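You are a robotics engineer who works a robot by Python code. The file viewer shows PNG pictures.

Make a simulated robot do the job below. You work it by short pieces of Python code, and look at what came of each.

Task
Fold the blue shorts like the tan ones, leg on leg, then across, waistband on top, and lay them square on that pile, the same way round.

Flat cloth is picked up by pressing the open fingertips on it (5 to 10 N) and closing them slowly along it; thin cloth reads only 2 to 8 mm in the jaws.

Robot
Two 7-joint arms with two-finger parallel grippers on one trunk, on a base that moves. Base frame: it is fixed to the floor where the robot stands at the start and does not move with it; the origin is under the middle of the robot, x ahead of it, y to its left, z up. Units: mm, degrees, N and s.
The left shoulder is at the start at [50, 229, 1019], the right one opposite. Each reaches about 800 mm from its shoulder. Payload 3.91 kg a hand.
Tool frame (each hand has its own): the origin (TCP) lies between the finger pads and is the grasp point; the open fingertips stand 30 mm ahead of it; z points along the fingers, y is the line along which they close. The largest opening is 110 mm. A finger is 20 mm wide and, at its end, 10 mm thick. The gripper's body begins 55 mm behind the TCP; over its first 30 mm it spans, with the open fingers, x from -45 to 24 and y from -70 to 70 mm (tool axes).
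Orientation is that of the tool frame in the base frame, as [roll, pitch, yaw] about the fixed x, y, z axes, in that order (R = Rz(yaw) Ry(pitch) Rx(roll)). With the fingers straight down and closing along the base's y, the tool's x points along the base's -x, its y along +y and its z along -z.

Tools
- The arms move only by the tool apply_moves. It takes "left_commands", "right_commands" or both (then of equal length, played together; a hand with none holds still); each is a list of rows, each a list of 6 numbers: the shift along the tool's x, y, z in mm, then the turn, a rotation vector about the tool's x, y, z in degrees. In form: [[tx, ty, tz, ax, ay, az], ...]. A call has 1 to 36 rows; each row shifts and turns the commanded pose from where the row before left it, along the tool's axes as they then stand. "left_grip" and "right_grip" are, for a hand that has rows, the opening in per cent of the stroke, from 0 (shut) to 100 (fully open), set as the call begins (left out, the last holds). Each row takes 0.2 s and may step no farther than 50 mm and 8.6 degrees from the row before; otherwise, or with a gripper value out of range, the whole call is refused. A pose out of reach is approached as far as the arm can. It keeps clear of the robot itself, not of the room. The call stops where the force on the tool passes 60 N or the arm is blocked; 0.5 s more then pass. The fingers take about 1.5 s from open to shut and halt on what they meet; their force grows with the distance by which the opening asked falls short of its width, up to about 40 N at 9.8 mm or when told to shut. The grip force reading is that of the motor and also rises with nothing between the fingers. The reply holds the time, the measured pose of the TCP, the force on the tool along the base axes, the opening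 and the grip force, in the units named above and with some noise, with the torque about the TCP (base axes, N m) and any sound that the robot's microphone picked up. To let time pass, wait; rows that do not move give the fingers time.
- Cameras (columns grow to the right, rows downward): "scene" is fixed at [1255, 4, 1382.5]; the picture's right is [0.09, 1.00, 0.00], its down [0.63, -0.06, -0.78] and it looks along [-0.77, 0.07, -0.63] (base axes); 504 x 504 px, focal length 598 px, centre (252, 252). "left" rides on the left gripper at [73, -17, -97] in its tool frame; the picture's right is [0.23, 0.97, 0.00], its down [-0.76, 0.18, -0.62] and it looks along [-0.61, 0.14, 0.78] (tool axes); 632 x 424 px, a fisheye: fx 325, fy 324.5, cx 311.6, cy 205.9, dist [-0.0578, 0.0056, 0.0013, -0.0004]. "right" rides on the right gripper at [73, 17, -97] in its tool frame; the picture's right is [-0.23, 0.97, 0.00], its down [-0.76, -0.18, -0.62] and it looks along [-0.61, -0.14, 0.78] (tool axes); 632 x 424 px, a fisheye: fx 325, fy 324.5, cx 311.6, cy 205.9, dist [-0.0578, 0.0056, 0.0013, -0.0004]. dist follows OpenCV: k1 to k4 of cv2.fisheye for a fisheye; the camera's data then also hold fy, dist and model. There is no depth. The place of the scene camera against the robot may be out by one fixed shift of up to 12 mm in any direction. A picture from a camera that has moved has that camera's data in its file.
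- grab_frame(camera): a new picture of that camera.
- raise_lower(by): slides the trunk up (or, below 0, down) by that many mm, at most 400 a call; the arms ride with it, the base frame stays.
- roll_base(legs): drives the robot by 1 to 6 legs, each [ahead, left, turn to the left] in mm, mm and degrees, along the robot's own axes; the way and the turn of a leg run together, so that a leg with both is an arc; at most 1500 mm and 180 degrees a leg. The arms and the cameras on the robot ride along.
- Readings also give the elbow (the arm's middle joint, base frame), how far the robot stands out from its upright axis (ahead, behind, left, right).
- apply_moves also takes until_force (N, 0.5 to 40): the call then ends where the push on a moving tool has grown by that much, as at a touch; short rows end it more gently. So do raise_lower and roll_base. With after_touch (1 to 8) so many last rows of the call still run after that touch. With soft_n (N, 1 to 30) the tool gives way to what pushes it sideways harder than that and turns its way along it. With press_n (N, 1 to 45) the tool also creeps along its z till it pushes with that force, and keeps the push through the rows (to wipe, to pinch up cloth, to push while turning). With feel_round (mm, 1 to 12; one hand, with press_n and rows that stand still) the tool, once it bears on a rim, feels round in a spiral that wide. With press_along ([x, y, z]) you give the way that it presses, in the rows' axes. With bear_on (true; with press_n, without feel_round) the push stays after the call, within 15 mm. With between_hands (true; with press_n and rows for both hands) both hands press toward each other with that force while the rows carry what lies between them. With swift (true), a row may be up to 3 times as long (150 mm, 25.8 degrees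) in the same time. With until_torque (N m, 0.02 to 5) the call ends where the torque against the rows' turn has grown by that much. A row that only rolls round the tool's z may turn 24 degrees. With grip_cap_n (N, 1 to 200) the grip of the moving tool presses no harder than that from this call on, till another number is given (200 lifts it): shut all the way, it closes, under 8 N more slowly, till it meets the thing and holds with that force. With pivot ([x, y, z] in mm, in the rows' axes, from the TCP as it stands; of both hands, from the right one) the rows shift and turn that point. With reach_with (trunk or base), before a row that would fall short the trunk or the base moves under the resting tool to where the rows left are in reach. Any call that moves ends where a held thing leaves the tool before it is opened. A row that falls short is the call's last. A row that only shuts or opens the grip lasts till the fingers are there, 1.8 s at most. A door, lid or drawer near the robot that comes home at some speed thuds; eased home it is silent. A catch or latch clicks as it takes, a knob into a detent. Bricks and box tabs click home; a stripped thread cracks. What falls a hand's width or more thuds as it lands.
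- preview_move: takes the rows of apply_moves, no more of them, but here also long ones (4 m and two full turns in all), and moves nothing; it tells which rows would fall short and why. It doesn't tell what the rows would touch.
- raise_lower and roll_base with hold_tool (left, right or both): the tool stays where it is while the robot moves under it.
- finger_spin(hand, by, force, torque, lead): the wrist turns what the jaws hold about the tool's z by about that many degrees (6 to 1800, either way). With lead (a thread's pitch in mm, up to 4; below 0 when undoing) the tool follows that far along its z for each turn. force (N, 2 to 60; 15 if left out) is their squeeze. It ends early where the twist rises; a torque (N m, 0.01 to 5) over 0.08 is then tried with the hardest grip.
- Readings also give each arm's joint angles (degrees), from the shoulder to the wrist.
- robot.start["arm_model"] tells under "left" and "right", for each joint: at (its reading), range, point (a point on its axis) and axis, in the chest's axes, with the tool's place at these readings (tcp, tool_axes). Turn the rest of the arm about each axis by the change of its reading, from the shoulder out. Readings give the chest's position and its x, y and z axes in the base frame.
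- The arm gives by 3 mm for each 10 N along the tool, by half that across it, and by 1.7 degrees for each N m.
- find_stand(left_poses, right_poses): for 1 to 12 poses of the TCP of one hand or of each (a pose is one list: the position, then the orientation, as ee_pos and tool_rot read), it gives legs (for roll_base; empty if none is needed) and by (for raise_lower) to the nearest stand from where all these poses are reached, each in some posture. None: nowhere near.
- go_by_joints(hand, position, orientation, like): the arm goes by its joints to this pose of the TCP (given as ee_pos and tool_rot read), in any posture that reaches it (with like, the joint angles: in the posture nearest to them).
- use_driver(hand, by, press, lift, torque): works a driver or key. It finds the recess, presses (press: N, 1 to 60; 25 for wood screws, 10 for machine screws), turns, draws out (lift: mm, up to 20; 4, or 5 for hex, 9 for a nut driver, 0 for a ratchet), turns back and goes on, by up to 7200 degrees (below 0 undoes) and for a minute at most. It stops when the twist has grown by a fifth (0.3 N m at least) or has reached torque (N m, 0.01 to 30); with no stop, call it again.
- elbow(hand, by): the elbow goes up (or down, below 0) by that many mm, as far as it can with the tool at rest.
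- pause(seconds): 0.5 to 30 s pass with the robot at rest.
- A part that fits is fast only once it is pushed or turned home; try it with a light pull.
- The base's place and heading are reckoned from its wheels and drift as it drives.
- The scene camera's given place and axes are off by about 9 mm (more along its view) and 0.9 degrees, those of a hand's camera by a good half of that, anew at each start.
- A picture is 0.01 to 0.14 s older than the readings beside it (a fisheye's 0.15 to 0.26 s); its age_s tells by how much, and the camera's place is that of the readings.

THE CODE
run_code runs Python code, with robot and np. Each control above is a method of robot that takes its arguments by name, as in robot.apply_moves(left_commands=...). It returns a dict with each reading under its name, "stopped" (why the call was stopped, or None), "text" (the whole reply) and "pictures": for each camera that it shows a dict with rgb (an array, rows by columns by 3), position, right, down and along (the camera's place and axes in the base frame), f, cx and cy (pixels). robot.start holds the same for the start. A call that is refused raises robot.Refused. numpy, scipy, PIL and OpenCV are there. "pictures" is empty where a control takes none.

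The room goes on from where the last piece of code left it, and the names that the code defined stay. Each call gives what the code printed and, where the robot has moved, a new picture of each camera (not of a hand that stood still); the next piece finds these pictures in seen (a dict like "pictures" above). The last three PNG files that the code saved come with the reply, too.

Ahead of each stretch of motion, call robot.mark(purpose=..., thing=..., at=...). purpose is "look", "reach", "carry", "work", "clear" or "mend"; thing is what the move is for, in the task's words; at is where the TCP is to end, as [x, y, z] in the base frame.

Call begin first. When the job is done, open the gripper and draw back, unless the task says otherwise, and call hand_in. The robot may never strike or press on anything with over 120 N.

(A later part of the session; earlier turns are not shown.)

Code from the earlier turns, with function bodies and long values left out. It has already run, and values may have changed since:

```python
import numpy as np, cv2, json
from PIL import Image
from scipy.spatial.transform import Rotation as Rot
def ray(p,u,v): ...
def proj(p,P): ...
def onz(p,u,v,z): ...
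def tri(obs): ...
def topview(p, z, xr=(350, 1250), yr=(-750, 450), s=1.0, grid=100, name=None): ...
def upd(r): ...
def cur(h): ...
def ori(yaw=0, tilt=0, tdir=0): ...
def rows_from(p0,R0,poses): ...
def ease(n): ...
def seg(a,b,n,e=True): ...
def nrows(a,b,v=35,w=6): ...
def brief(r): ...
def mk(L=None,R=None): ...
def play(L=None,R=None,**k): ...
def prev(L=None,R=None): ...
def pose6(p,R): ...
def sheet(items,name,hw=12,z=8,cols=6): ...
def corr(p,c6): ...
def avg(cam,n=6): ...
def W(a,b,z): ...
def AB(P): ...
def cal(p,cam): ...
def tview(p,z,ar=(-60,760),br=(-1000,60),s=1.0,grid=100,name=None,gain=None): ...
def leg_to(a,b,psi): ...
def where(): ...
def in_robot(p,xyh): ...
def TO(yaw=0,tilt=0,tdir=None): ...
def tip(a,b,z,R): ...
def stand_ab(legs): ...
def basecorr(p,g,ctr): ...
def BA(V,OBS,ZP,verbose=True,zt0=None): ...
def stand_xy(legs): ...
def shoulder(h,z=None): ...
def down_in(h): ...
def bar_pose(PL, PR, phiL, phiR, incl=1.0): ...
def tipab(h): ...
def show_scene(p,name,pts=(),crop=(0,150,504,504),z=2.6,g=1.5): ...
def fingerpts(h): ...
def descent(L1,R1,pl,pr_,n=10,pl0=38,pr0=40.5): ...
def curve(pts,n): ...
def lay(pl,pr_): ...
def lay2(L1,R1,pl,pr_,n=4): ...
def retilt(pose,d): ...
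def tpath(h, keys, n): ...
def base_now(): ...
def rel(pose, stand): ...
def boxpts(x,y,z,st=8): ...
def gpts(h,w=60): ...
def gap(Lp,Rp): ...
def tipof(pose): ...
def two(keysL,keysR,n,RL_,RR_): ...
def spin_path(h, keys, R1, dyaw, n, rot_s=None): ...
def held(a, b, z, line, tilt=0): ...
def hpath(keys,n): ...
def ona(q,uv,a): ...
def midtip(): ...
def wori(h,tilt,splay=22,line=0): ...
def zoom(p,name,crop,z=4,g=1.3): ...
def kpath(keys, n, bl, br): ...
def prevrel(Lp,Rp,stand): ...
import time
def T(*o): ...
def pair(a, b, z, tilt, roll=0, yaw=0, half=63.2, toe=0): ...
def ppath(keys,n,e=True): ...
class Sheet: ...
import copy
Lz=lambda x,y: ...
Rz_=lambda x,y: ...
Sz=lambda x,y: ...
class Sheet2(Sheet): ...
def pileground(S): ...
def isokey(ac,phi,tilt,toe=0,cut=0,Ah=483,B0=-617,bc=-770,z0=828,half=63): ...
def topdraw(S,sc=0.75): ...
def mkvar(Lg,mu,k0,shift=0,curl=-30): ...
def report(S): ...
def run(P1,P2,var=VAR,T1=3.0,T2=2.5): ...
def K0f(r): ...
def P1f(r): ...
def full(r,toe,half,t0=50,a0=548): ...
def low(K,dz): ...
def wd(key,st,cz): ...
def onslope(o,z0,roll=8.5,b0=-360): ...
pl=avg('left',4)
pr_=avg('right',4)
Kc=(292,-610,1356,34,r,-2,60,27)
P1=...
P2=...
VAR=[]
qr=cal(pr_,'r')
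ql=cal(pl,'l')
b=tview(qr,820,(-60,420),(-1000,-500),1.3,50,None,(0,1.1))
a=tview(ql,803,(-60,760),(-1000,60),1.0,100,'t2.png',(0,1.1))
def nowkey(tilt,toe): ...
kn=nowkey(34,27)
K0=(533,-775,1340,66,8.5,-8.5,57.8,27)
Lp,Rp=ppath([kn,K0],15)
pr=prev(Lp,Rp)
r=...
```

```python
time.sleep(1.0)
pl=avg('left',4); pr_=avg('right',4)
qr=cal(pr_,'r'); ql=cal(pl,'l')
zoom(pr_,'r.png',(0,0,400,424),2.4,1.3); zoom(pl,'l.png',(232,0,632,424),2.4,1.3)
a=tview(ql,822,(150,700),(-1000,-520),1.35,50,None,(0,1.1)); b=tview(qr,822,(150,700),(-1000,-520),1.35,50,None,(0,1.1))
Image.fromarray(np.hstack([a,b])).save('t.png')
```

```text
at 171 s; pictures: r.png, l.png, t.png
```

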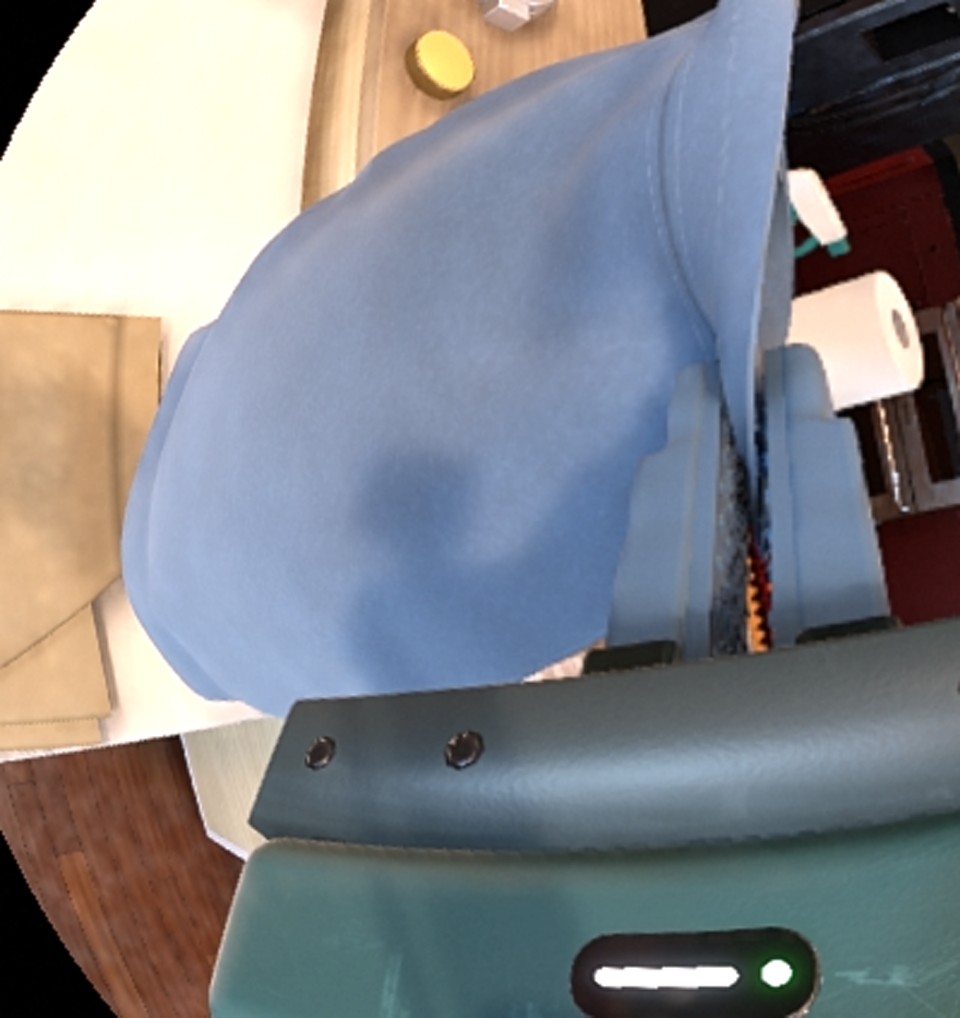

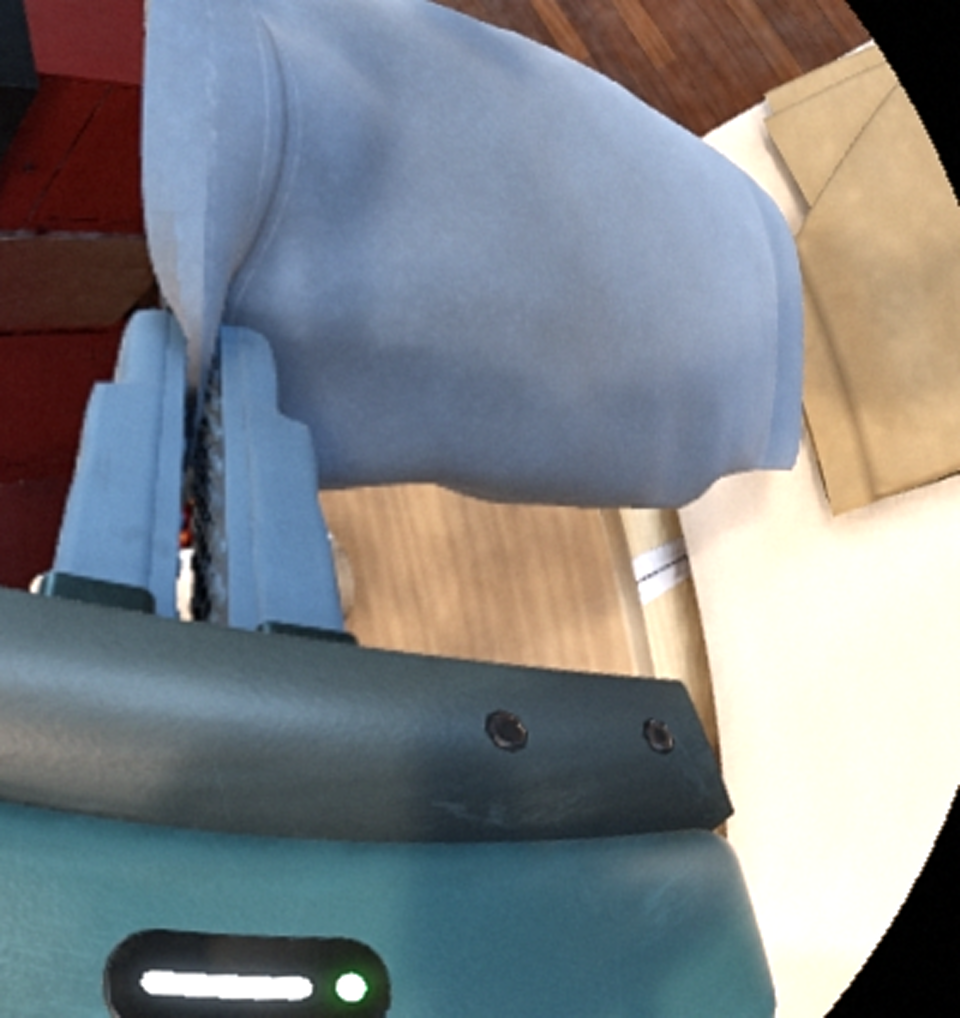

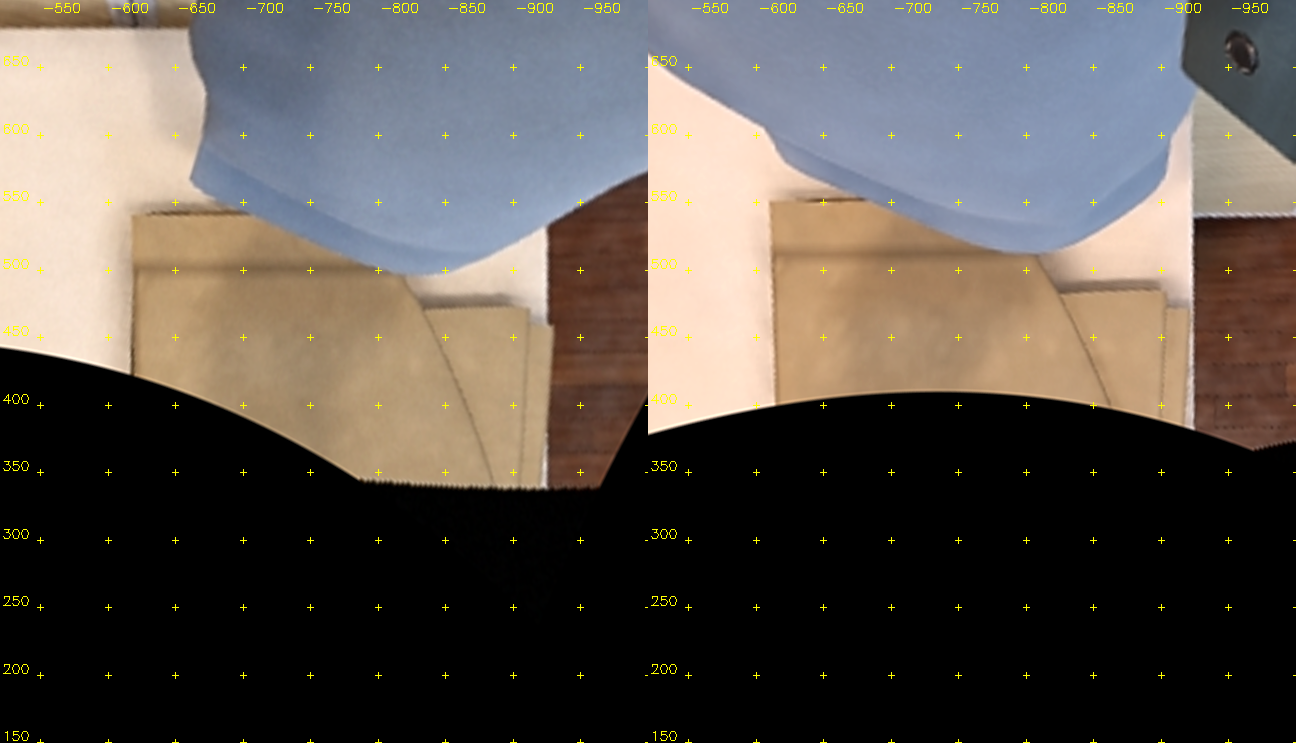

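```python
def hf(tilt,toe):
    z=np.sin(np.radians(22))*np.cos(np.radians(toe))+np.cos(np.radians(22))*np.sin(np.radians(tilt))*np.sin(np.radians(toe))
    return 62.8-15*(z-0.375)
def K(a,b,z,tilt,roll,toe): return (a,b,z,tilt,roll,-roll,hf(tilt,toe),toe)
kn=nowkey(66,27); print(np.round(kn,1))
P1=[K(526,-772,1297,63,8.5,27),K(482,-759,1268,52,7.2,24),K(424,-744,1254,40,5.5,19),K(343,-723,1177,28,3,10),K(280,-707,1098,16,0,0)]
robot.mark(purpose='carry',thing='blue shorts',at=W(272,-707,1125).tolist())
Lp,Rp=ppath([kn]+P1,22)
pr=prev(Lp,Rp); print(min(gap(Lp,Rp)))
if 'every row' in pr['text']:
    r=play(Lp,Rp); where()
    pl=avg('left',3); pr_=avg('right',3)
    qr=cal(pr_,'r'); ql=cal(pl,'l')
    a=tview(ql,830,(150,700),(-1000,-520),1.35,50,None,(0,1.1)); b=tview(qr,830,(150,700),(-1000,-520),1.35,50,None,(0,1.1))
    Image.fromarray(np.hstack([a,b])).save('t.png')
```

```text
[ 532.5 -775.4 1339.6   66.     8.2   -8.4   57.6   27. ]
every row is in reach
36
t 175.6 stopped None
  left [906.3, -289.3, 1125.9] [-163.1, -21.4, -85.0] F [0.3, -0.6, -1.1] w 4.3 g 35.0 elb [726.0, 42.0, 1353.0]
  right [935.5, -433.6, 1125.4] [162.8, -21.2, 107.7] F [0.6, -0.2, 0.0] w 5.9 g 38.2 elb [787.0, -788.1, 1253.9]
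base a,b,psi [-170.5 -620.4] -1.7 chest z 1272.7 stands out [490.0, 300.0, 420.0, 530.0]
  left tip [ 278.9 -645.1 1099.2] joints [107.6, 28.3, -105.7, 111.0, -91.4, 53.9, -6.2]
  right tip [ 279.4 -769.7 1098.7] joints [83.1, 54.3, -77.6, 116.6, -92.6, 70.9, -33.0]
at 176 s; pictures: scene, right, left, t.png
```

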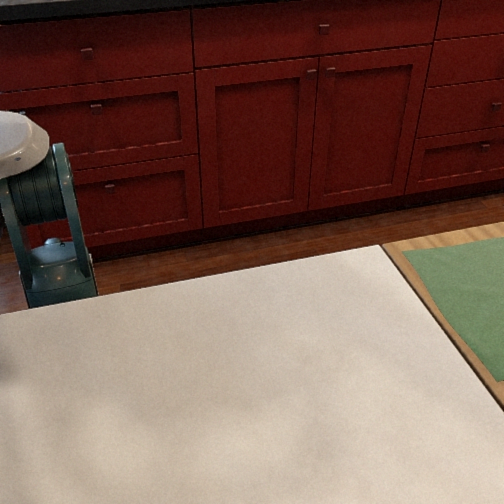

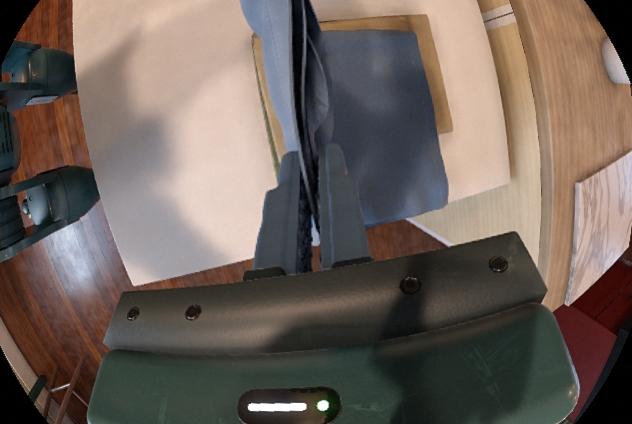

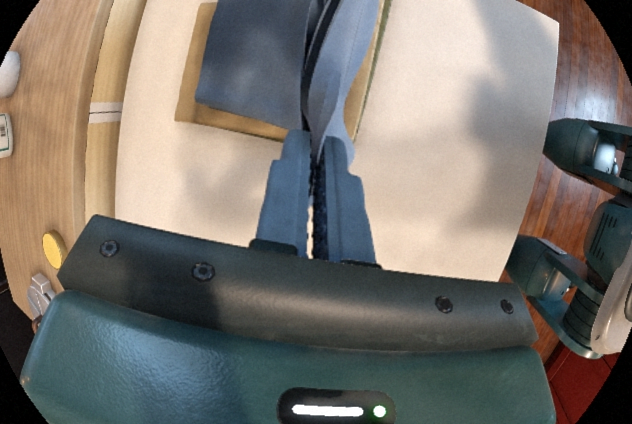

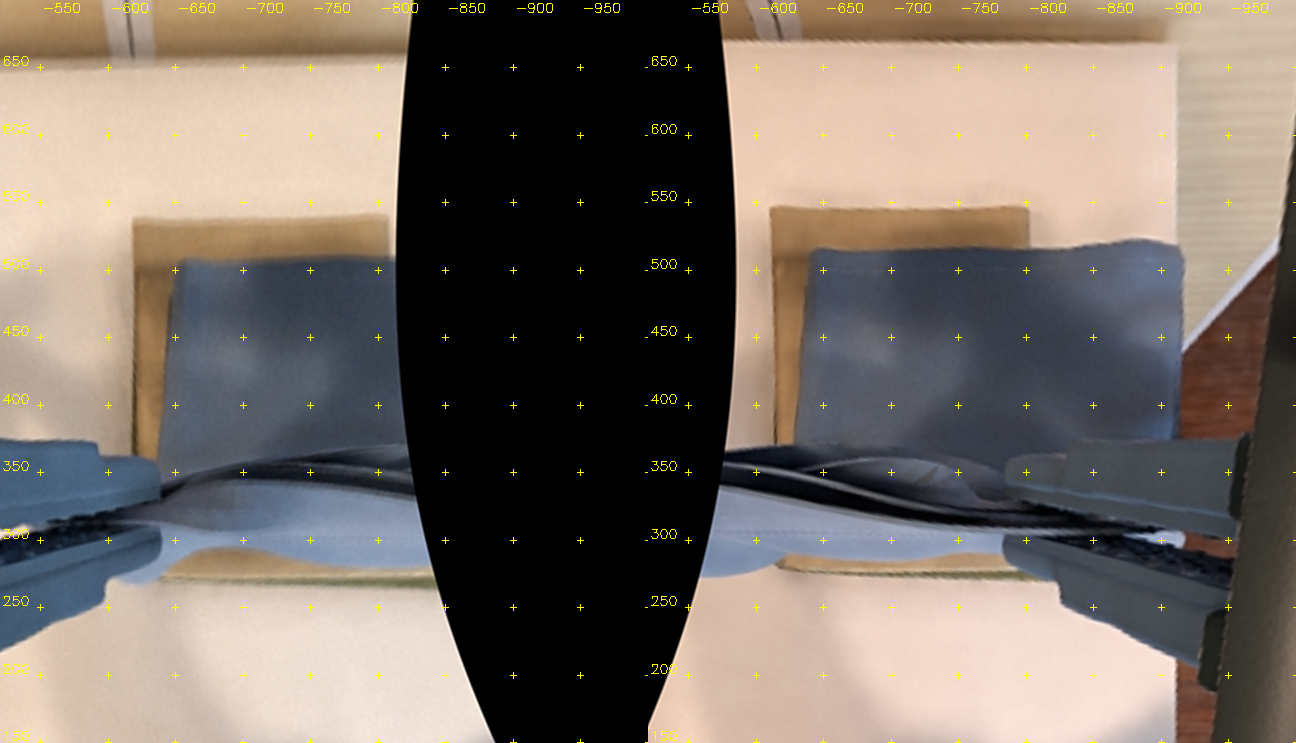

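```python
def views(z=830,name='t.png',n=3,ar=(200,620),br=(-970,-560),s=1.6):
    global pl,pr_,ql,qr
    pl=avg('left',n); pr_=avg('right',n); qr=cal(pr_,'r'); ql=cal(pl,'l')
    a=tview(ql,z,ar,br,s,50,None,(0,1.15)); b=tview(qr,z,ar,br,s,50,None,(0,1.15))
    Image.fromarray(np.hstack([a,b])).save(name)
robot.mark(purpose='work',thing='blue shorts',at=W(268,-703,1182).tolist())
Lp,Rp=ppath([nowkey(16,0),K(276,-703,1154,17,0,2)],5)
pr=prev(Lp,Rp)
if 'every row' in pr['text']:
    r=play(Lp,Rp); views()
```

```text
every row is in reach
t 177.5 stopped None
  left [903.3, -285.1, 1181.1] [-161.6, -20.9, -87.1] F [0.1, -0.6, -1.3] w 4.3 g 35.3 elb [713.0, 48.0, 1374.9]
  right [931.9, -431.0, 1180.5] [161.9, -21.0, 109.7] F [0.4, 0.1, -0.6] w 5.9 g 38.7 elb [792.0, -782.8, 1273.0]
at 178 s; pictures: scene, right, left, t.png
```

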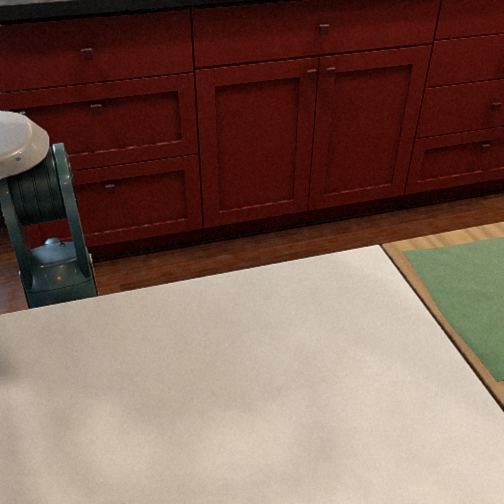

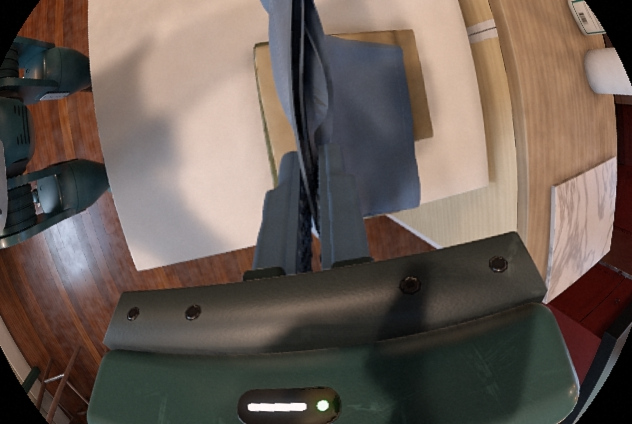

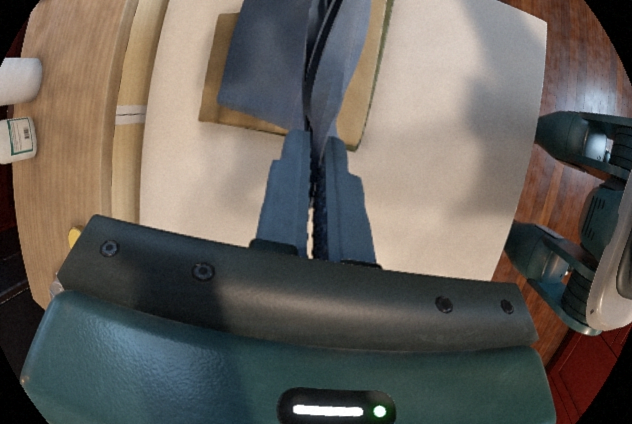

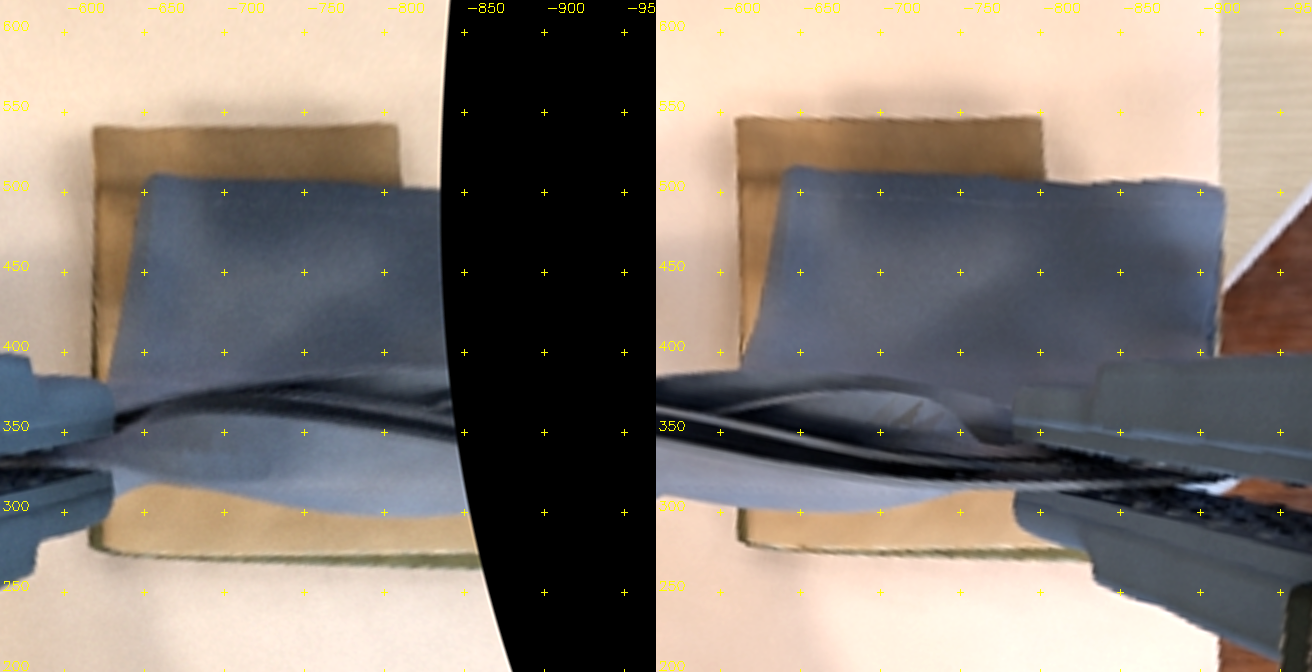

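```python
robot.mark(purpose='work',thing='blue shorts',at=W(244,-698,1182).tolist())
Lp,Rp=ppath([nowkey(17,2),(251,-697,1154,17,1.8,0,62.6,2)],4)
pr=prev(Lp,Rp)
if 'every row' in pr['text']:
    r=play(Lp,Rp); views()
```

```text
every row is in reach
t 179.2 stopped None
  left [875.9, -284.3, 1183.1] [-162.0, -19.4, -87.9] F [0.0, -0.1, -1.4] w 4.3 g 35.1 elb [706.1, 52.9, 1381.1]
  right [905.5, -430.0, 1178.7] [161.4, -22.4, 110.5] F [0.3, 0.4, -0.9] w 5.9 g 38.9 elb [782.9, -793.2, 1271.1]
at 180 s; pictures: scene, right, left, t.png
```

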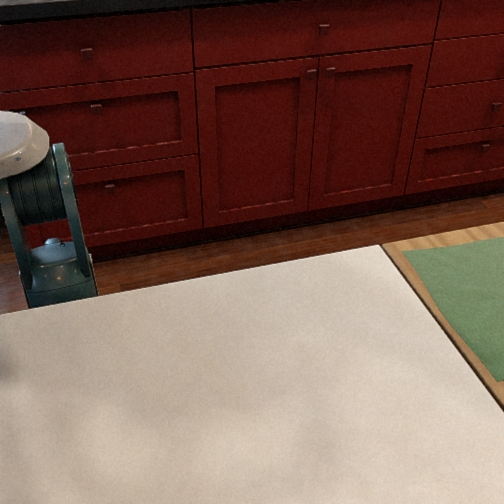

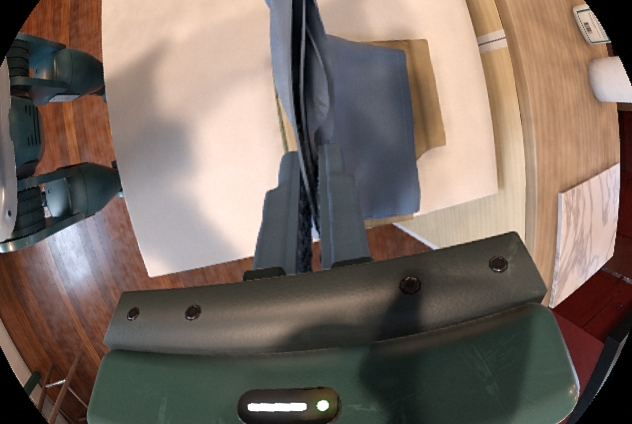

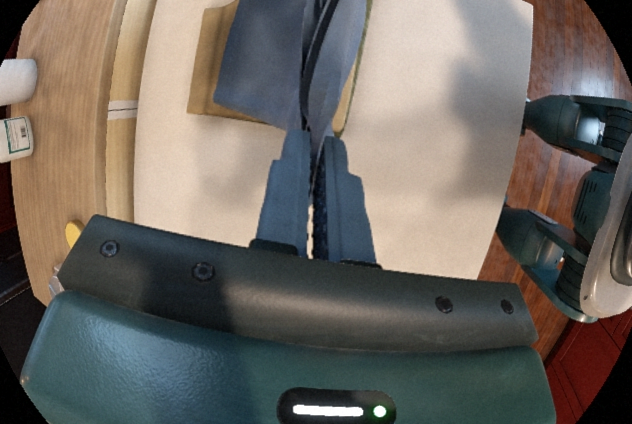

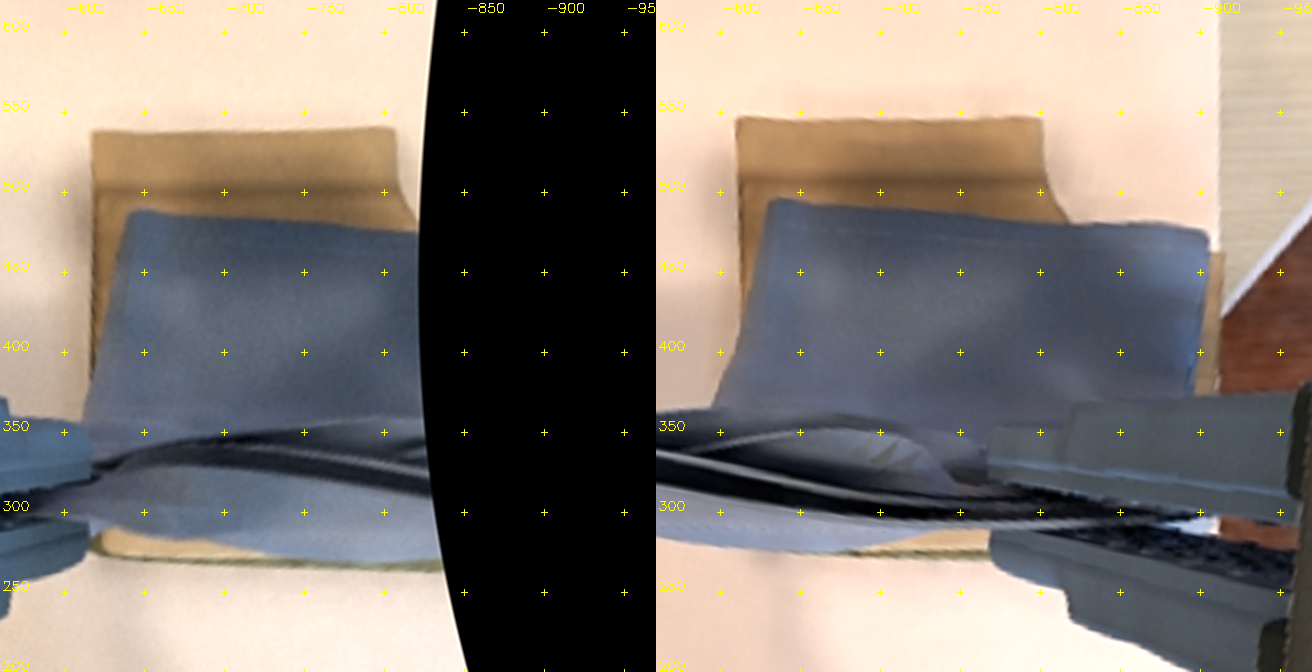

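```python
YT=38
def flatstart(Lg,mu):
    S=Sheet2(Lg=Lg,mu=mu,h=17); S.cl=[np.where((abs(S.U[:,0]*1000-x)<13)&(S.U[:,1]*1000<40)&(S.U[:,1]*1000>5))[0] for x in (29,156)]
    S.top=np.clip((0.275-S.U[:,1])/0.03,0,1)*0.009; S.ground=pileground(S)
    U=S.U*1000; s=482-U[:,1]; R=40; s0=150; s1=s0+R*np.pi/2
    a=np.where(s<s0,486-s,np.where(s<s1,486-s0-R*np.sin((s-s0)/R),486-s0-R)); z=np.where(s<s0,828,np.where(s<s1,828+R*(1-np.cos((s-s0)/R)),828+R+s-s1))
    S.X=np.c_[a,-614-U[:,0],z]/1000; S.V=np.zeros_like(S.X); S.key=np.array([486-s0-R,-706.5,828+R+482-YT-s1,0,0,0,63.5,0.])
    S.go([(262,-703,1110,17,0,0,63,0)],0.5,damp=6,rest=0.3); return S
def trace(S,P,T=3.0):
    from scipy.interpolate import PchipInterpolator
    Kk=np.array([S.key]+[list(k) for k in P],float); d=np.r_[0,np.cumsum(np.linalg.norm(np.diff(Kk[:,:3],axis=0),axis=1))]
    Q=PchipInterpolator(d/d[-1],Kk,axis=0)(np.linspace(0,1,11)[1:]); im=np.full((420,440,3),255,np.uint8); out=[]
    ii=[r[np.argmin(abs(S.U[r,0]-0.1))] for r in S.rows]
    for q in Q:
        S.go([q],T/10,damp=2); X=S.X[ii]*1000; out.append(int(X[S.U[ii,1]>0.15,0].min()))
        cv2.polylines(im,[np.c_[(X[:,0]-230)*1.3*16,(1120-X[:,2])*1.3*16].astype(np.int32)],False,(0,0,200),1,cv2.LINE_AA,4)
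    cv2.line(im,(int(48*1.3),int(294*1.3)),(int(316*1.3),int(294*1.3)),(200,0,0),1)
    return im,out,report(S)
PA=[(276,-706,1078,17,0,0,63,0),(302,-707,1048,17,0,0,63,0),(392,-707,966,18,0,0,63,0),(459,-707,900,20,0,0,63,0),(510,-707,843,20,0,0,63,0)]
PB=[(280,-706,1085,17,0,0,63,0),(320,-707,1052,17,0,0,63,0),(405,-707,978,18,0,0,63,0),(470,-707,906,20,0,0,63,0),(510,-707,843,20,0,0,63,0)]
ims=[]
for Lg in (20,30):
    S_=flatstart(Lg,0.9); row=[]
    for P in (PA,PB):
        im,o,rp=trace(copy.deepcopy(S_),P); print(Lg,o,rp); row.append(im)
    ims.append(np.hstack(row))
Image.fromarray(np.vstack(ims)).save('sim.png')
```

```text
20 [274, 263, 263, 264, 263, 263, 263, 263, 271, 276] {'hemL': [487.0, -641.0], 'hemR': [483.0, -919.0], 'noseL': [278.0, -612.0], 'noseR': [274.0, -907.0], 'zmax': 842}
20 [281, 269, 264, 266, 267, 267, 268, 274, 277, 276] {'hemL': [487.0, -641.0], 'hemR': [483.0, -919.0], 'noseL': [278.0, -612.0], 'noseR': [274.0, -907.0], 'zmax': 841}
30 [269, 257, 251, 251, 254, 263, 260, 260, 276, 277] {'hemL': [487.0, -641.0], 'hemR': [483.0, -920.0], 'noseL': [278.0, -612.0], 'noseR': [276.0, -907.0], 'zmax': 850}
30 [275, 266, 258, 261, 262, 277, 276, 276, 276, 276] {'hemL': [487.0, -641.0], 'hemR': [483.0, -920.0], 'noseL': [278.0, -612.0], 'noseR': [274.0, -907.0], 'zmax': 837}
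at 180 s; pictures: sim.png
```

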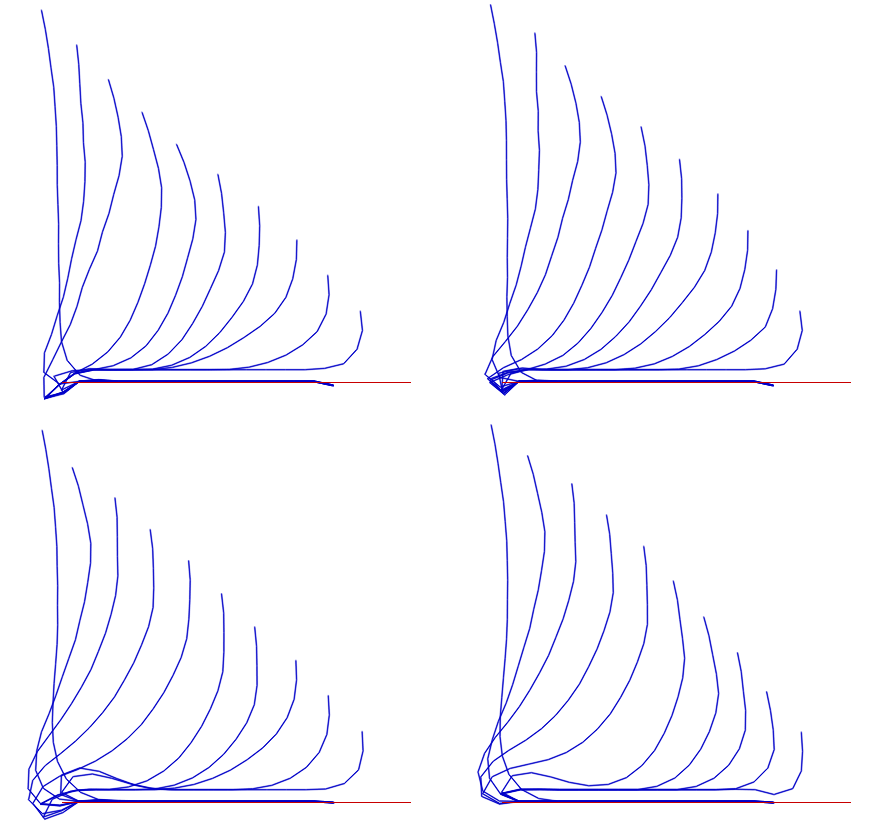

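```python
robot.mark(purpose='work',thing='blue shorts',at=W(495,-707,888).tolist())
r=upd(robot.raise_lower(by=-190,hold_tool='both')); brief(r); where()
kn=nowkey(17,2); print(np.round(kn,1))
P2=[(283,-704,1090,17,0.8,0,62.7,0),(326,-706,1054,17,0,0,62.7,0),(412,-707,979,18,0,0,62.7,0),(473,-707,906,19,0,0,62.7,0),(499,-707,866,20,0,0,62.7,0)]
Lp,Rp=ppath([kn]+P2,18)
pr=prev(Lp,Rp); print(min(gap(Lp,Rp)))
if r['stopped'] is None and 'every row' in pr['text']:
    r=play(Lp,Rp); where(); views(836)
```

```text
t 183.0 stopped None
  left [876.3, -284.8, 1183.6] [-162.0, -19.2, -87.7] F [0.4, -0.7, -1.5] w 4.3 g 35.4 elb [679.9, 25.1, 1264.9]
  right [905.6, -430.3, 1179.2] [161.4, -22.4, 110.5] F [0.8, 0.0, -0.8] w 5.9 g 38.7 elb [802.0, -749.9, 1170.0]
base a,b,psi [-170.5 -620.4] -1.7 chest z 1085.3 stands out [460.0, 300.0, 410.0, 510.0]
  left tip [ 250.5 -634.2 1156.7] joints [128.7, 26.7, -87.6, 95.3, -62.4, 80.8, -20.0]
  right tip [ 250.8 -759.7 1152.9] joints [109.2, 44.6, -64.0, 101.6, -68.7, 95.6, -30.7]
[ 2.5070e+02 -6.9690e+02  1.1548e+03  1.7000e+01  1.7000e+00  1.0000e-01
  6.2800e+01  2.0000e+00]
every row is in reach
35
t 187.3 stopped None
  left [1118.9, -245.4, 891.3] [-158.7, -20.7, -86.7] F [0.2, -0.4, 0.1] w 4.3 g 35.2 elb [780.1, -49.9, 1087.0]
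  right [1148.2, -389.4, 891.9] [158.6, -20.9, 108.9] F [-0.4, 0.2, 0.1] w 5.9 g 38.1 elb [856.1, -643.0, 1043.1]
base a,b,psi [-170.5 -620.4] -1.7 chest z 1084.4 stands out [700.0, 300.0, 330.0, 410.0]
  left tip [ 497.9 -643.7  865.2] joints [91.0, 9.3, -99.0, 50.0, -78.9, 54.8, -53.4]
  right tip [ 498.5 -768.   865.8] joints [80.9, 24.0, -75.9, 54.6, -90.8, 66.4, -68.6]
at 187 s; pictures: scene, right, left, t.png
```

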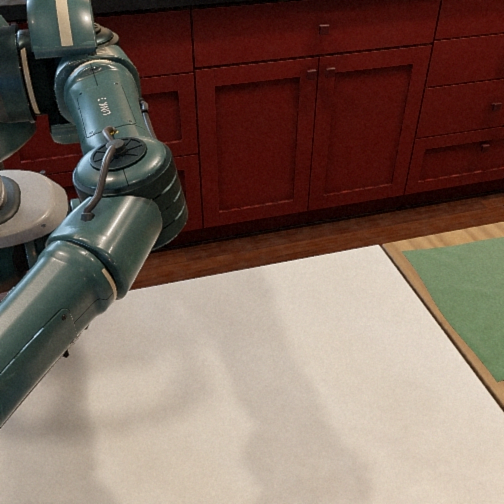

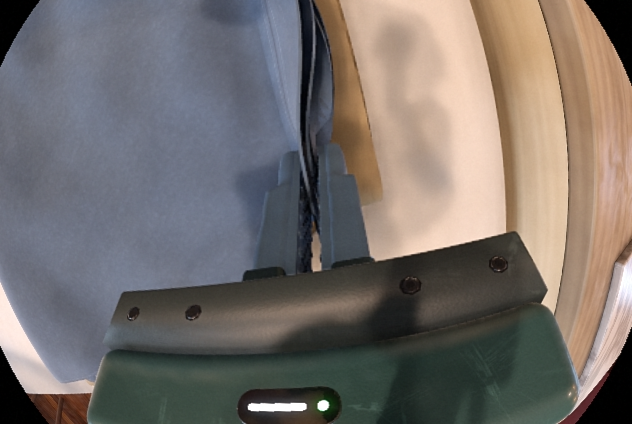

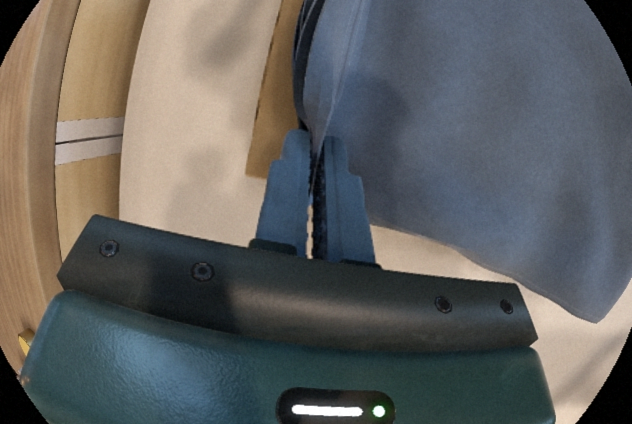

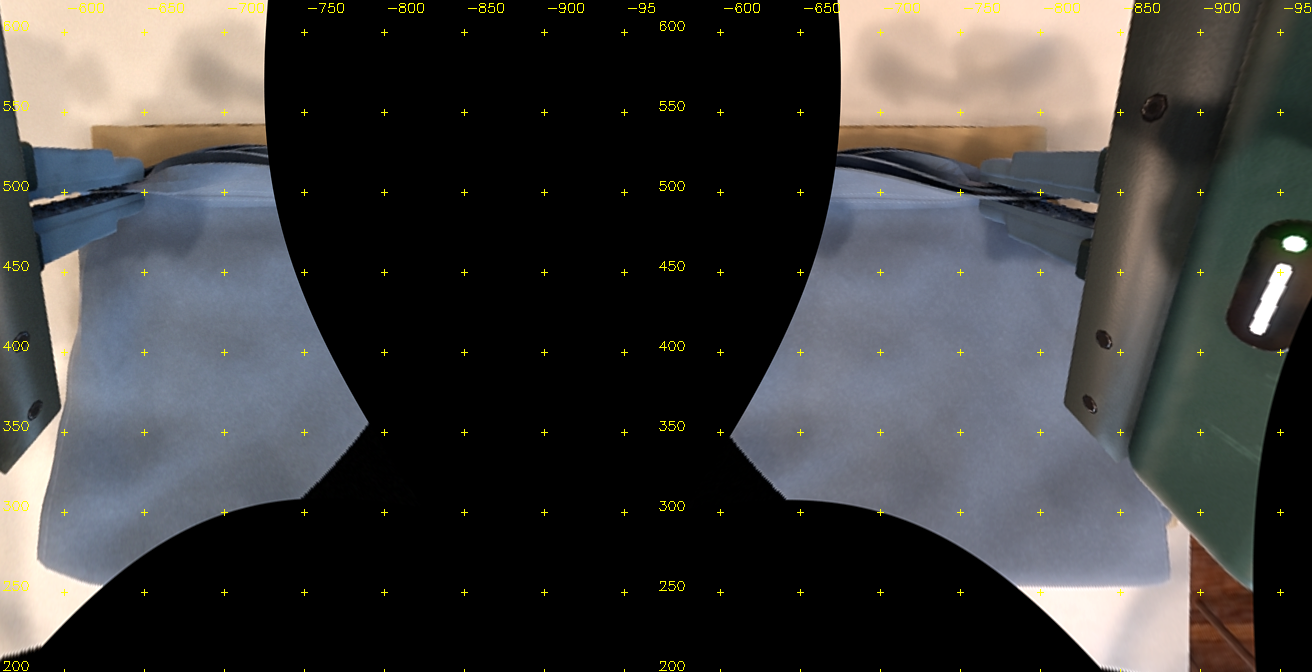

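```python
S_=flatstart(24,0.9)
S_.go([(276,-695,1154,17,0,0,63,0),(246,-680,1154,17,-1,0,63,0)],1.5,damp=3,rest=.3)
print('boundary',report(S_))
PB=[(283,-704,1090,17,0.8,0,63,0),(326,-706,1054,17,0,0,63,0),(412,-707,979,18,0,0,63,0),(473,-707,906,19,0,0,63,0),(499,-707,866,20,0,0,63,0)]
S_.go(PB,2.8,damp=2,rest=.2); print('laid',report(S_)); SB=S_
ims=[topdraw(SB)[:400]]
back=[(473,-707,906,19,0,0,63,0),(412,-708,979,18,0,0,63,0),(326,-710,1056,17,0,0,63,0),(285,-712,1100,17,0,0,63,0)]
for top in ([(252,-722,1152,17,2,0,63,0)],[(252,-735,1152,17,3,0,63,0)],[(290,-720,1150,17,1,0,63,0),(325,-728,1200,17,2,0,63,0),(290,-720,1140,17,1,0,63,0)]):
    S=copy.deepcopy(SB); S.go(back+top,3.2,damp=2,rest=.2); h=report(S); S.go([(283,-714,1090,17,0.8,0,63,0)]+PB[1:],2.8,damp=2,rest=.2); print(top,h['hemL'],h['hemR'],report(S)); ims.append(topdraw(S)[:400])
Image.fromarray(np.hstack(ims)).save('sim.png')
```

```text
boundary {'hemL': [463.0, -632.0], 'hemR': [431.0, -910.0], 'noseL': [235.0, -587.0], 'noseR': [220.0, -771.0], 'zmax': 1133}
laid {'hemL': [463.0, -632.0], 'hemR': [431.0, -910.0], 'noseL': [273.0, -584.0], 'noseR': [246.0, -879.0], 'zmax': 861}
[(252, -722, 1152, 17, 2, 0, 63, 0)] [457.0, -631.0] [433.0, -910.0] {'hemL': [455.0, -631.0], 'hemR': [434.0, -910.0], 'noseL': [267.0, -592.0], 'noseR': [249.0, -887.0], 'zmax': 862}
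[(252, -735, 1152, 17, 3, 0, 63, 0)] [451.0, -631.0] [435.0, -910.0] {'hemL': [448.0, -630.0], 'hemR': [437.0, -910.0], 'noseL': [263.0, -597.0], 'noseR': [251.0, -892.0], 'zmax': 860}
[(290, -720, 1150, 17, 1, 0, 63, 0), (325, -728, 1200, 17, 2, 0, 63, 0), (290, -720, 1140, 17, 1, 0, 63, 0)] [454.0, -631.0] [434.0, -910.0] {'hemL': [454.0, -631.0], 'hemR': [434.0, -910.0], 'noseL': [265.0, -592.0], 'noseR': [249.0, -887.0], 'zmax': 862}
at 187 s; pictures: sim.png
```

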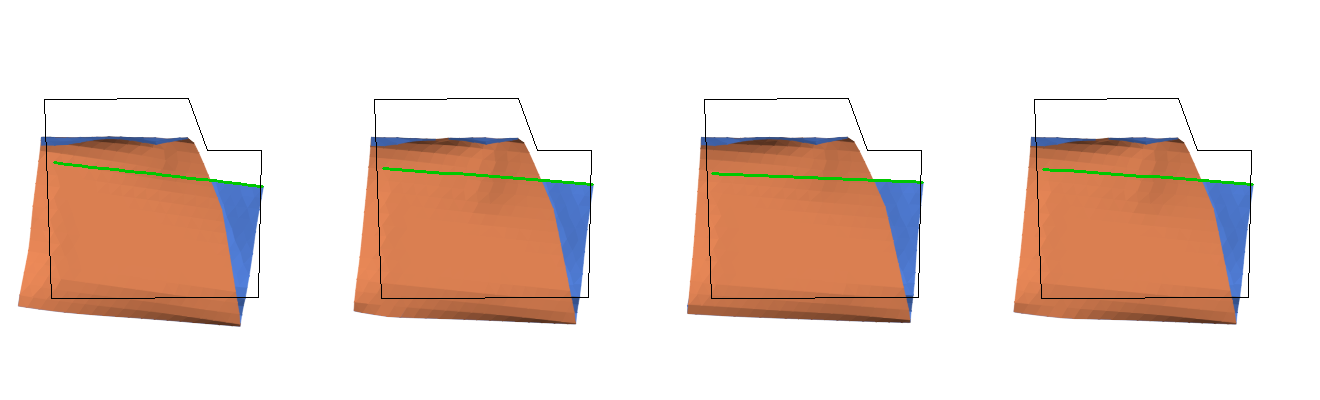

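```python
YT=17
def flatstart2(Lg,mu,rot=4.0,hl=(495,-637)):
    S=Sheet2(Lg=Lg,mu=mu,h=18); S.cl=[np.where((abs(S.U[:,0]*1000-x)<13)&(S.U[:,1]*1000<20))[0] for x in (29,156)]
    S.top=np.clip((0.275-S.U[:,1])/0.03,0,1)*0.009; S.ground=pileground(S)
    U=S.U*1000; s=482-U[:,1]; R=40; s0=170; s1=s0+R*np.pi/2
    a=np.where(s<s0,-s,np.where(s<s1,-s0-R*np.sin((s-s0)/R),-s0-R)); z=np.where(s<s0,828,np.where(s<s1,828+R*(1-np.cos((s-s0)/R)),828+R+s-s1))
    G=Rot.from_euler('z',-rot,degrees=True); o=np.array([hl[0],hl[1],0.])
    S.X=(G.apply(np.c_[a,27-U[:,0],z])+o)/1000; S.V=np.zeros_like(S.X)
    S.key=np.r_[G.apply([-s0-R,27-92.5,828+R+482-YT-s1])+o,0,0,-rot,63.5,0.]
    S.go([(283,-700,1095,17,0.8,0,63,0)],0.5,damp=6,rest=0.3); return S
BASE=[flatstart2(22,0.8),flatstart2(28,0.6)]
print([report(S) for S in BASE])
def trial(up,down,ims):
    for S_ in BASE:
        S=copy.deepcopy(S_); S.go(up,2.0,damp=2,rest=.2); h=report(S); S.go(down,2.0,damp=2); h2=report(S); S.go(PB[1:],2.4,damp=2,rest=.1)
        print(h['hemL'],h['hemR'],'|',report(S)); ims.append(topdraw(S)[:400])
ims=[]
trial([(330,-715,1180,28,2,-2,62.5,5),(395,-752,1256,38,5.5,-3,62,12)],[(335,-730,1182,27,3,-2,62.5,6),(283,-712,1098,17,0.5,0,63,0)],ims)
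trial([(330,-715,1180,28,1,0,62.5,5),(392,-735,1256,38,2,0,62,12)],[(335,-728,1182,27,1.5,0,62.5,6),(283,-716,1098,17,0.5,0,63,0)],ims)
Image.fromarray(np.hstack(ims)).save('sim.png')
```

```text
[{'hemL': [493.0, -637.0], 'hemR': [475.0, -915.0], 'noseL': [270.0, -604.0], 'noseR': [259.0, -883.0], 'zmax': 1049}, {'hemL': [494.0, -637.0], 'hemR': [475.0, -916.0], 'noseL': [274.0, -605.0], 'noseR': [257.0, -878.0], 'zmax': 1050}]
[462.0, -639.0] [484.0, -917.0] | {'hemL': [463.0, -639.0], 'hemR': [485.0, -916.0], 'noseL': [259.0, -629.0], 'noseR': [280.0, -923.0], 'zmax': 839}
[462.0, -638.0] [485.0, -917.0] | {'hemL': [469.0, -638.0], 'hemR': [482.0, -917.0], 'noseL': [268.0, -622.0], 'noseR': [275.0, -913.0], 'zmax': 846}
[459.0, -640.0] [486.0, -918.0] | {'hemL': [459.0, -641.0], 'hemR': [489.0, -917.0], 'noseL': [257.0, -636.0], 'noseR': [286.0, -929.0], 'zmax': 848}
[455.0, -640.0] [488.0, -918.0] | {'hemL': [465.0, -640.0], 'hemR': [483.0, -918.0], 'noseL': [257.0, -627.0], 'noseR': [276.0, -921.0], 'zmax': 839}
at 187 s; pictures: sim.png
```

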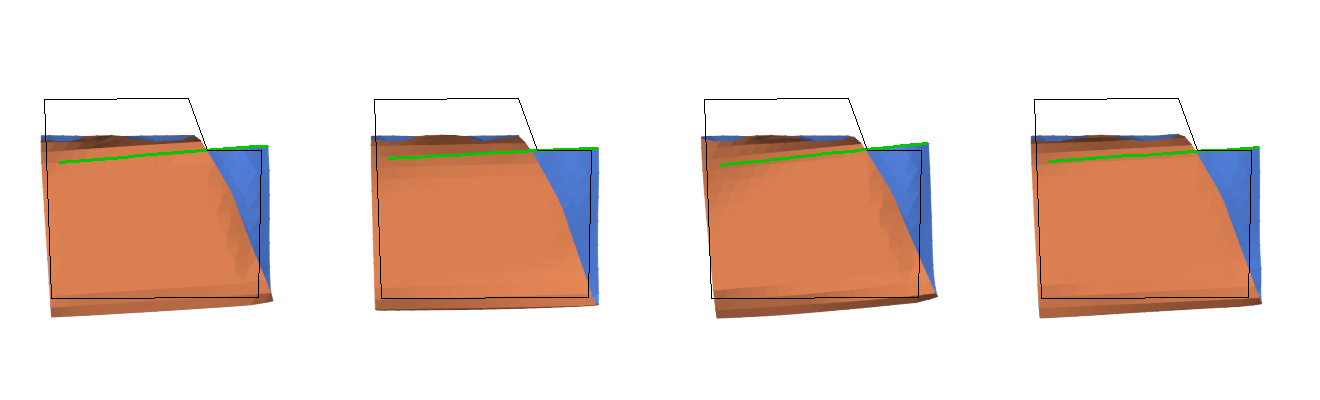

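```python
ims=[]
for up,down in (([(315,-712,1150,19,.5,0,62.7,2),(360,-722,1205,22,0.5,0,62.6,4)],[(290,-714,1105,17,0,0,62.8,0)]),
                ([(325,-712,1160,19,0,0,62.7,2),(405,-722,1240,28,0,0,62.5,6)],[(345,-718,1175,22,0,0,62.7,3),(288,-712,1100,17,0,0,62.8,0)]),
                ([(315,-716,1150,19,0,0,62.7,2),(360,-738,1205,22,0,0,62.6,4)],[(290,-718,1105,17,0,0,62.8,0)])):
    print(up[-1]); trial(up,down,ims)
Image.fromarray(np.vstack([np.hstack(ims[::2]),np.hstack(ims[1::2])])).save('sim.png')
```

```text
(360, -722, 1205, 22, 0.5, 0, 62.6, 4)
[493.0, -637.0] [475.0, -915.0] | {'hemL': [492.0, -637.0], 'hemR': [475.0, -915.0], 'noseL': [277.0, -597.0], 'noseR': [256.0, -888.0], 'zmax': 852}
[494.0, -637.0] [475.0, -916.0] | {'hemL': [494.0, -637.0], 'hemR': [475.0, -916.0], 'noseL': [279.0, -596.0], 'noseR': [255.0, -887.0], 'zmax': 851}
(405, -722, 1240, 28, 0, 0, 62.5, 6)
[493.0, -637.0] [475.0, -916.0] | {'hemL': [486.0, -635.0], 'hemR': [461.0, -915.0], 'noseL': [266.0, -625.0], 'noseR': [247.0, -859.0], 'zmax': 884}
[491.0, -638.0] [477.0, -917.0] | {'hemL': [491.0, -638.0], 'hemR': [478.0, -917.0], 'noseL': [274.0, -602.0], 'noseR': [257.0, -894.0], 'zmax': 849}
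(360, -738, 1205, 22, 0, 0, 62.6, 4)
[493.0, -637.0] [475.0, -915.0] | {'hemL': [490.0, -636.0], 'hemR': [473.0, -916.0], 'noseL': [293.0, -671.0], 'noseR': [301.0, -891.0], 'zmax': 902}
[491.0, -638.0] [477.0, -917.0] | {'hemL': [490.0, -638.0], 'hemR': [478.0, -917.0], 'noseL': [274.0, -602.0], 'noseR': [257.0, -895.0], 'zmax': 849}
at 187 s; pictures: sim.png
```

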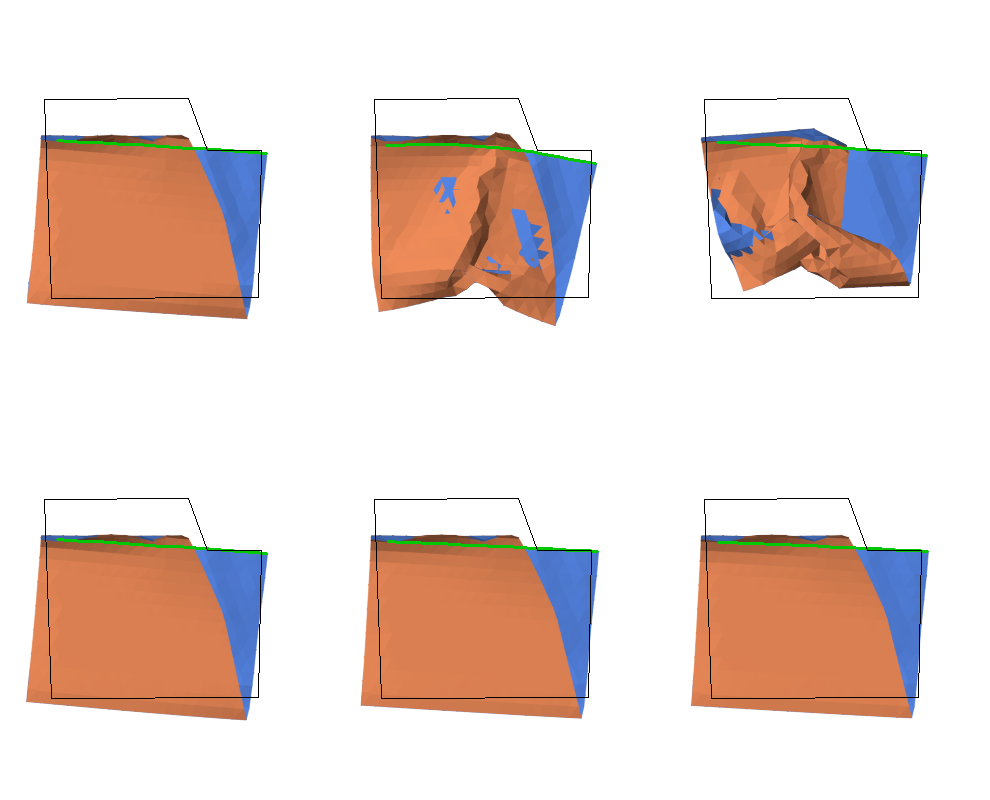

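```python
ims=[]
BASE=[flatstart2(22,0.8),flatstart2(28,0.6)]
for up,down in (([(262,-712,1125,17,1.5,0,62.7,2),(255,-738,1152,17,3,0,62.6,4)],[(283,-720,1095,17,1.5,0,62.8,0)]),
                ([(262,-716,1125,17,2,0,62.7,2),(258,-755,1152,17,4,0,62.6,4)],[(283,-725,1095,17,1.5,0,62.8,0)]),
                ([(285,-716,1150,19,2,0,62.7,4),(322,-742,1205,22,4,-1,62.4,8)],[(300,-730,1150,17,2.5,0,62.8,4),(283,-718,1095,17,1,0,62.8,0)]),
                ([(320,-715,1185,26,2.5,-2,62.5,5),(385,-746,1245,34,5.5,-4,62,12)],[(330,-728,1178,27,3,-2,62.5,6),(283,-712,1098,17,0.5,0,63,0)])):
    print(up[-1]); trial(up,down,ims)
Image.fromarray(np.vstack([np.hstack(ims[::2]),np.hstack(ims[1::2])])).save('sim.png')
```

```text
(255, -738, 1152, 17, 3, 0, 62.6, 4)
[472.0, -635.0] [483.0, -913.0] | {'hemL': [472.0, -635.0], 'hemR': [483.0, -913.0], 'noseL': [267.0, -615.0], 'noseR': [265.0, -907.0], 'zmax': 845}
[461.0, -634.0] [487.0, -912.0] | {'hemL': [462.0, -634.0], 'hemR': [487.0, -912.0], 'noseL': [255.0, -627.0], 'noseR': [281.0, -921.0], 'zmax': 845}
(258, -755, 1152, 17, 4, 0, 62.6, 4)
[460.0, -635.0] [488.0, -912.0] | {'hemL': [460.0, -635.0], 'hemR': [489.0, -912.0], 'noseL': [258.0, -629.0], 'noseR': [285.0, -923.0], 'zmax': 843}
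[449.0, -635.0] [493.0, -911.0] | {'hemL': [452.0, -635.0], 'hemR': [490.0, -911.0], 'noseL': [251.0, -636.0], 'noseR': [287.0, -929.0], 'zmax': 850}
(322, -742, 1205, 22, 4, -1, 62.4, 8)
[465.0, -635.0] [486.0, -913.0] | {'hemL': [465.0, -635.0], 'hemR': [486.0, -913.0], 'noseL': [259.0, -624.0], 'noseR': [280.0, -919.0], 'zmax': 840}
[459.0, -635.0] [489.0, -912.0] | {'hemL': [460.0, -635.0], 'hemR': [488.0, -912.0], 'noseL': [255.0, -628.0], 'noseR': [282.0, -922.0], 'zmax': 844}
(385, -746, 1245, 34, 5.5, -4, 62, 12)
[474.0, -636.0] [481.0, -915.0] | {'hemL': [474.0, -636.0], 'hemR': [482.0, -914.0], 'noseL': [267.0, -615.0], 'noseR': [265.0, -907.0], 'zmax': 845}
[470.0, -635.0] [483.0, -914.0] | {'hemL': [470.0, -636.0], 'hemR': [485.0, -914.0], 'noseL': [268.0, -620.0], 'noseR': [273.0, -911.0], 'zmax': 849}
at 187 s; pictures: sim.png
```

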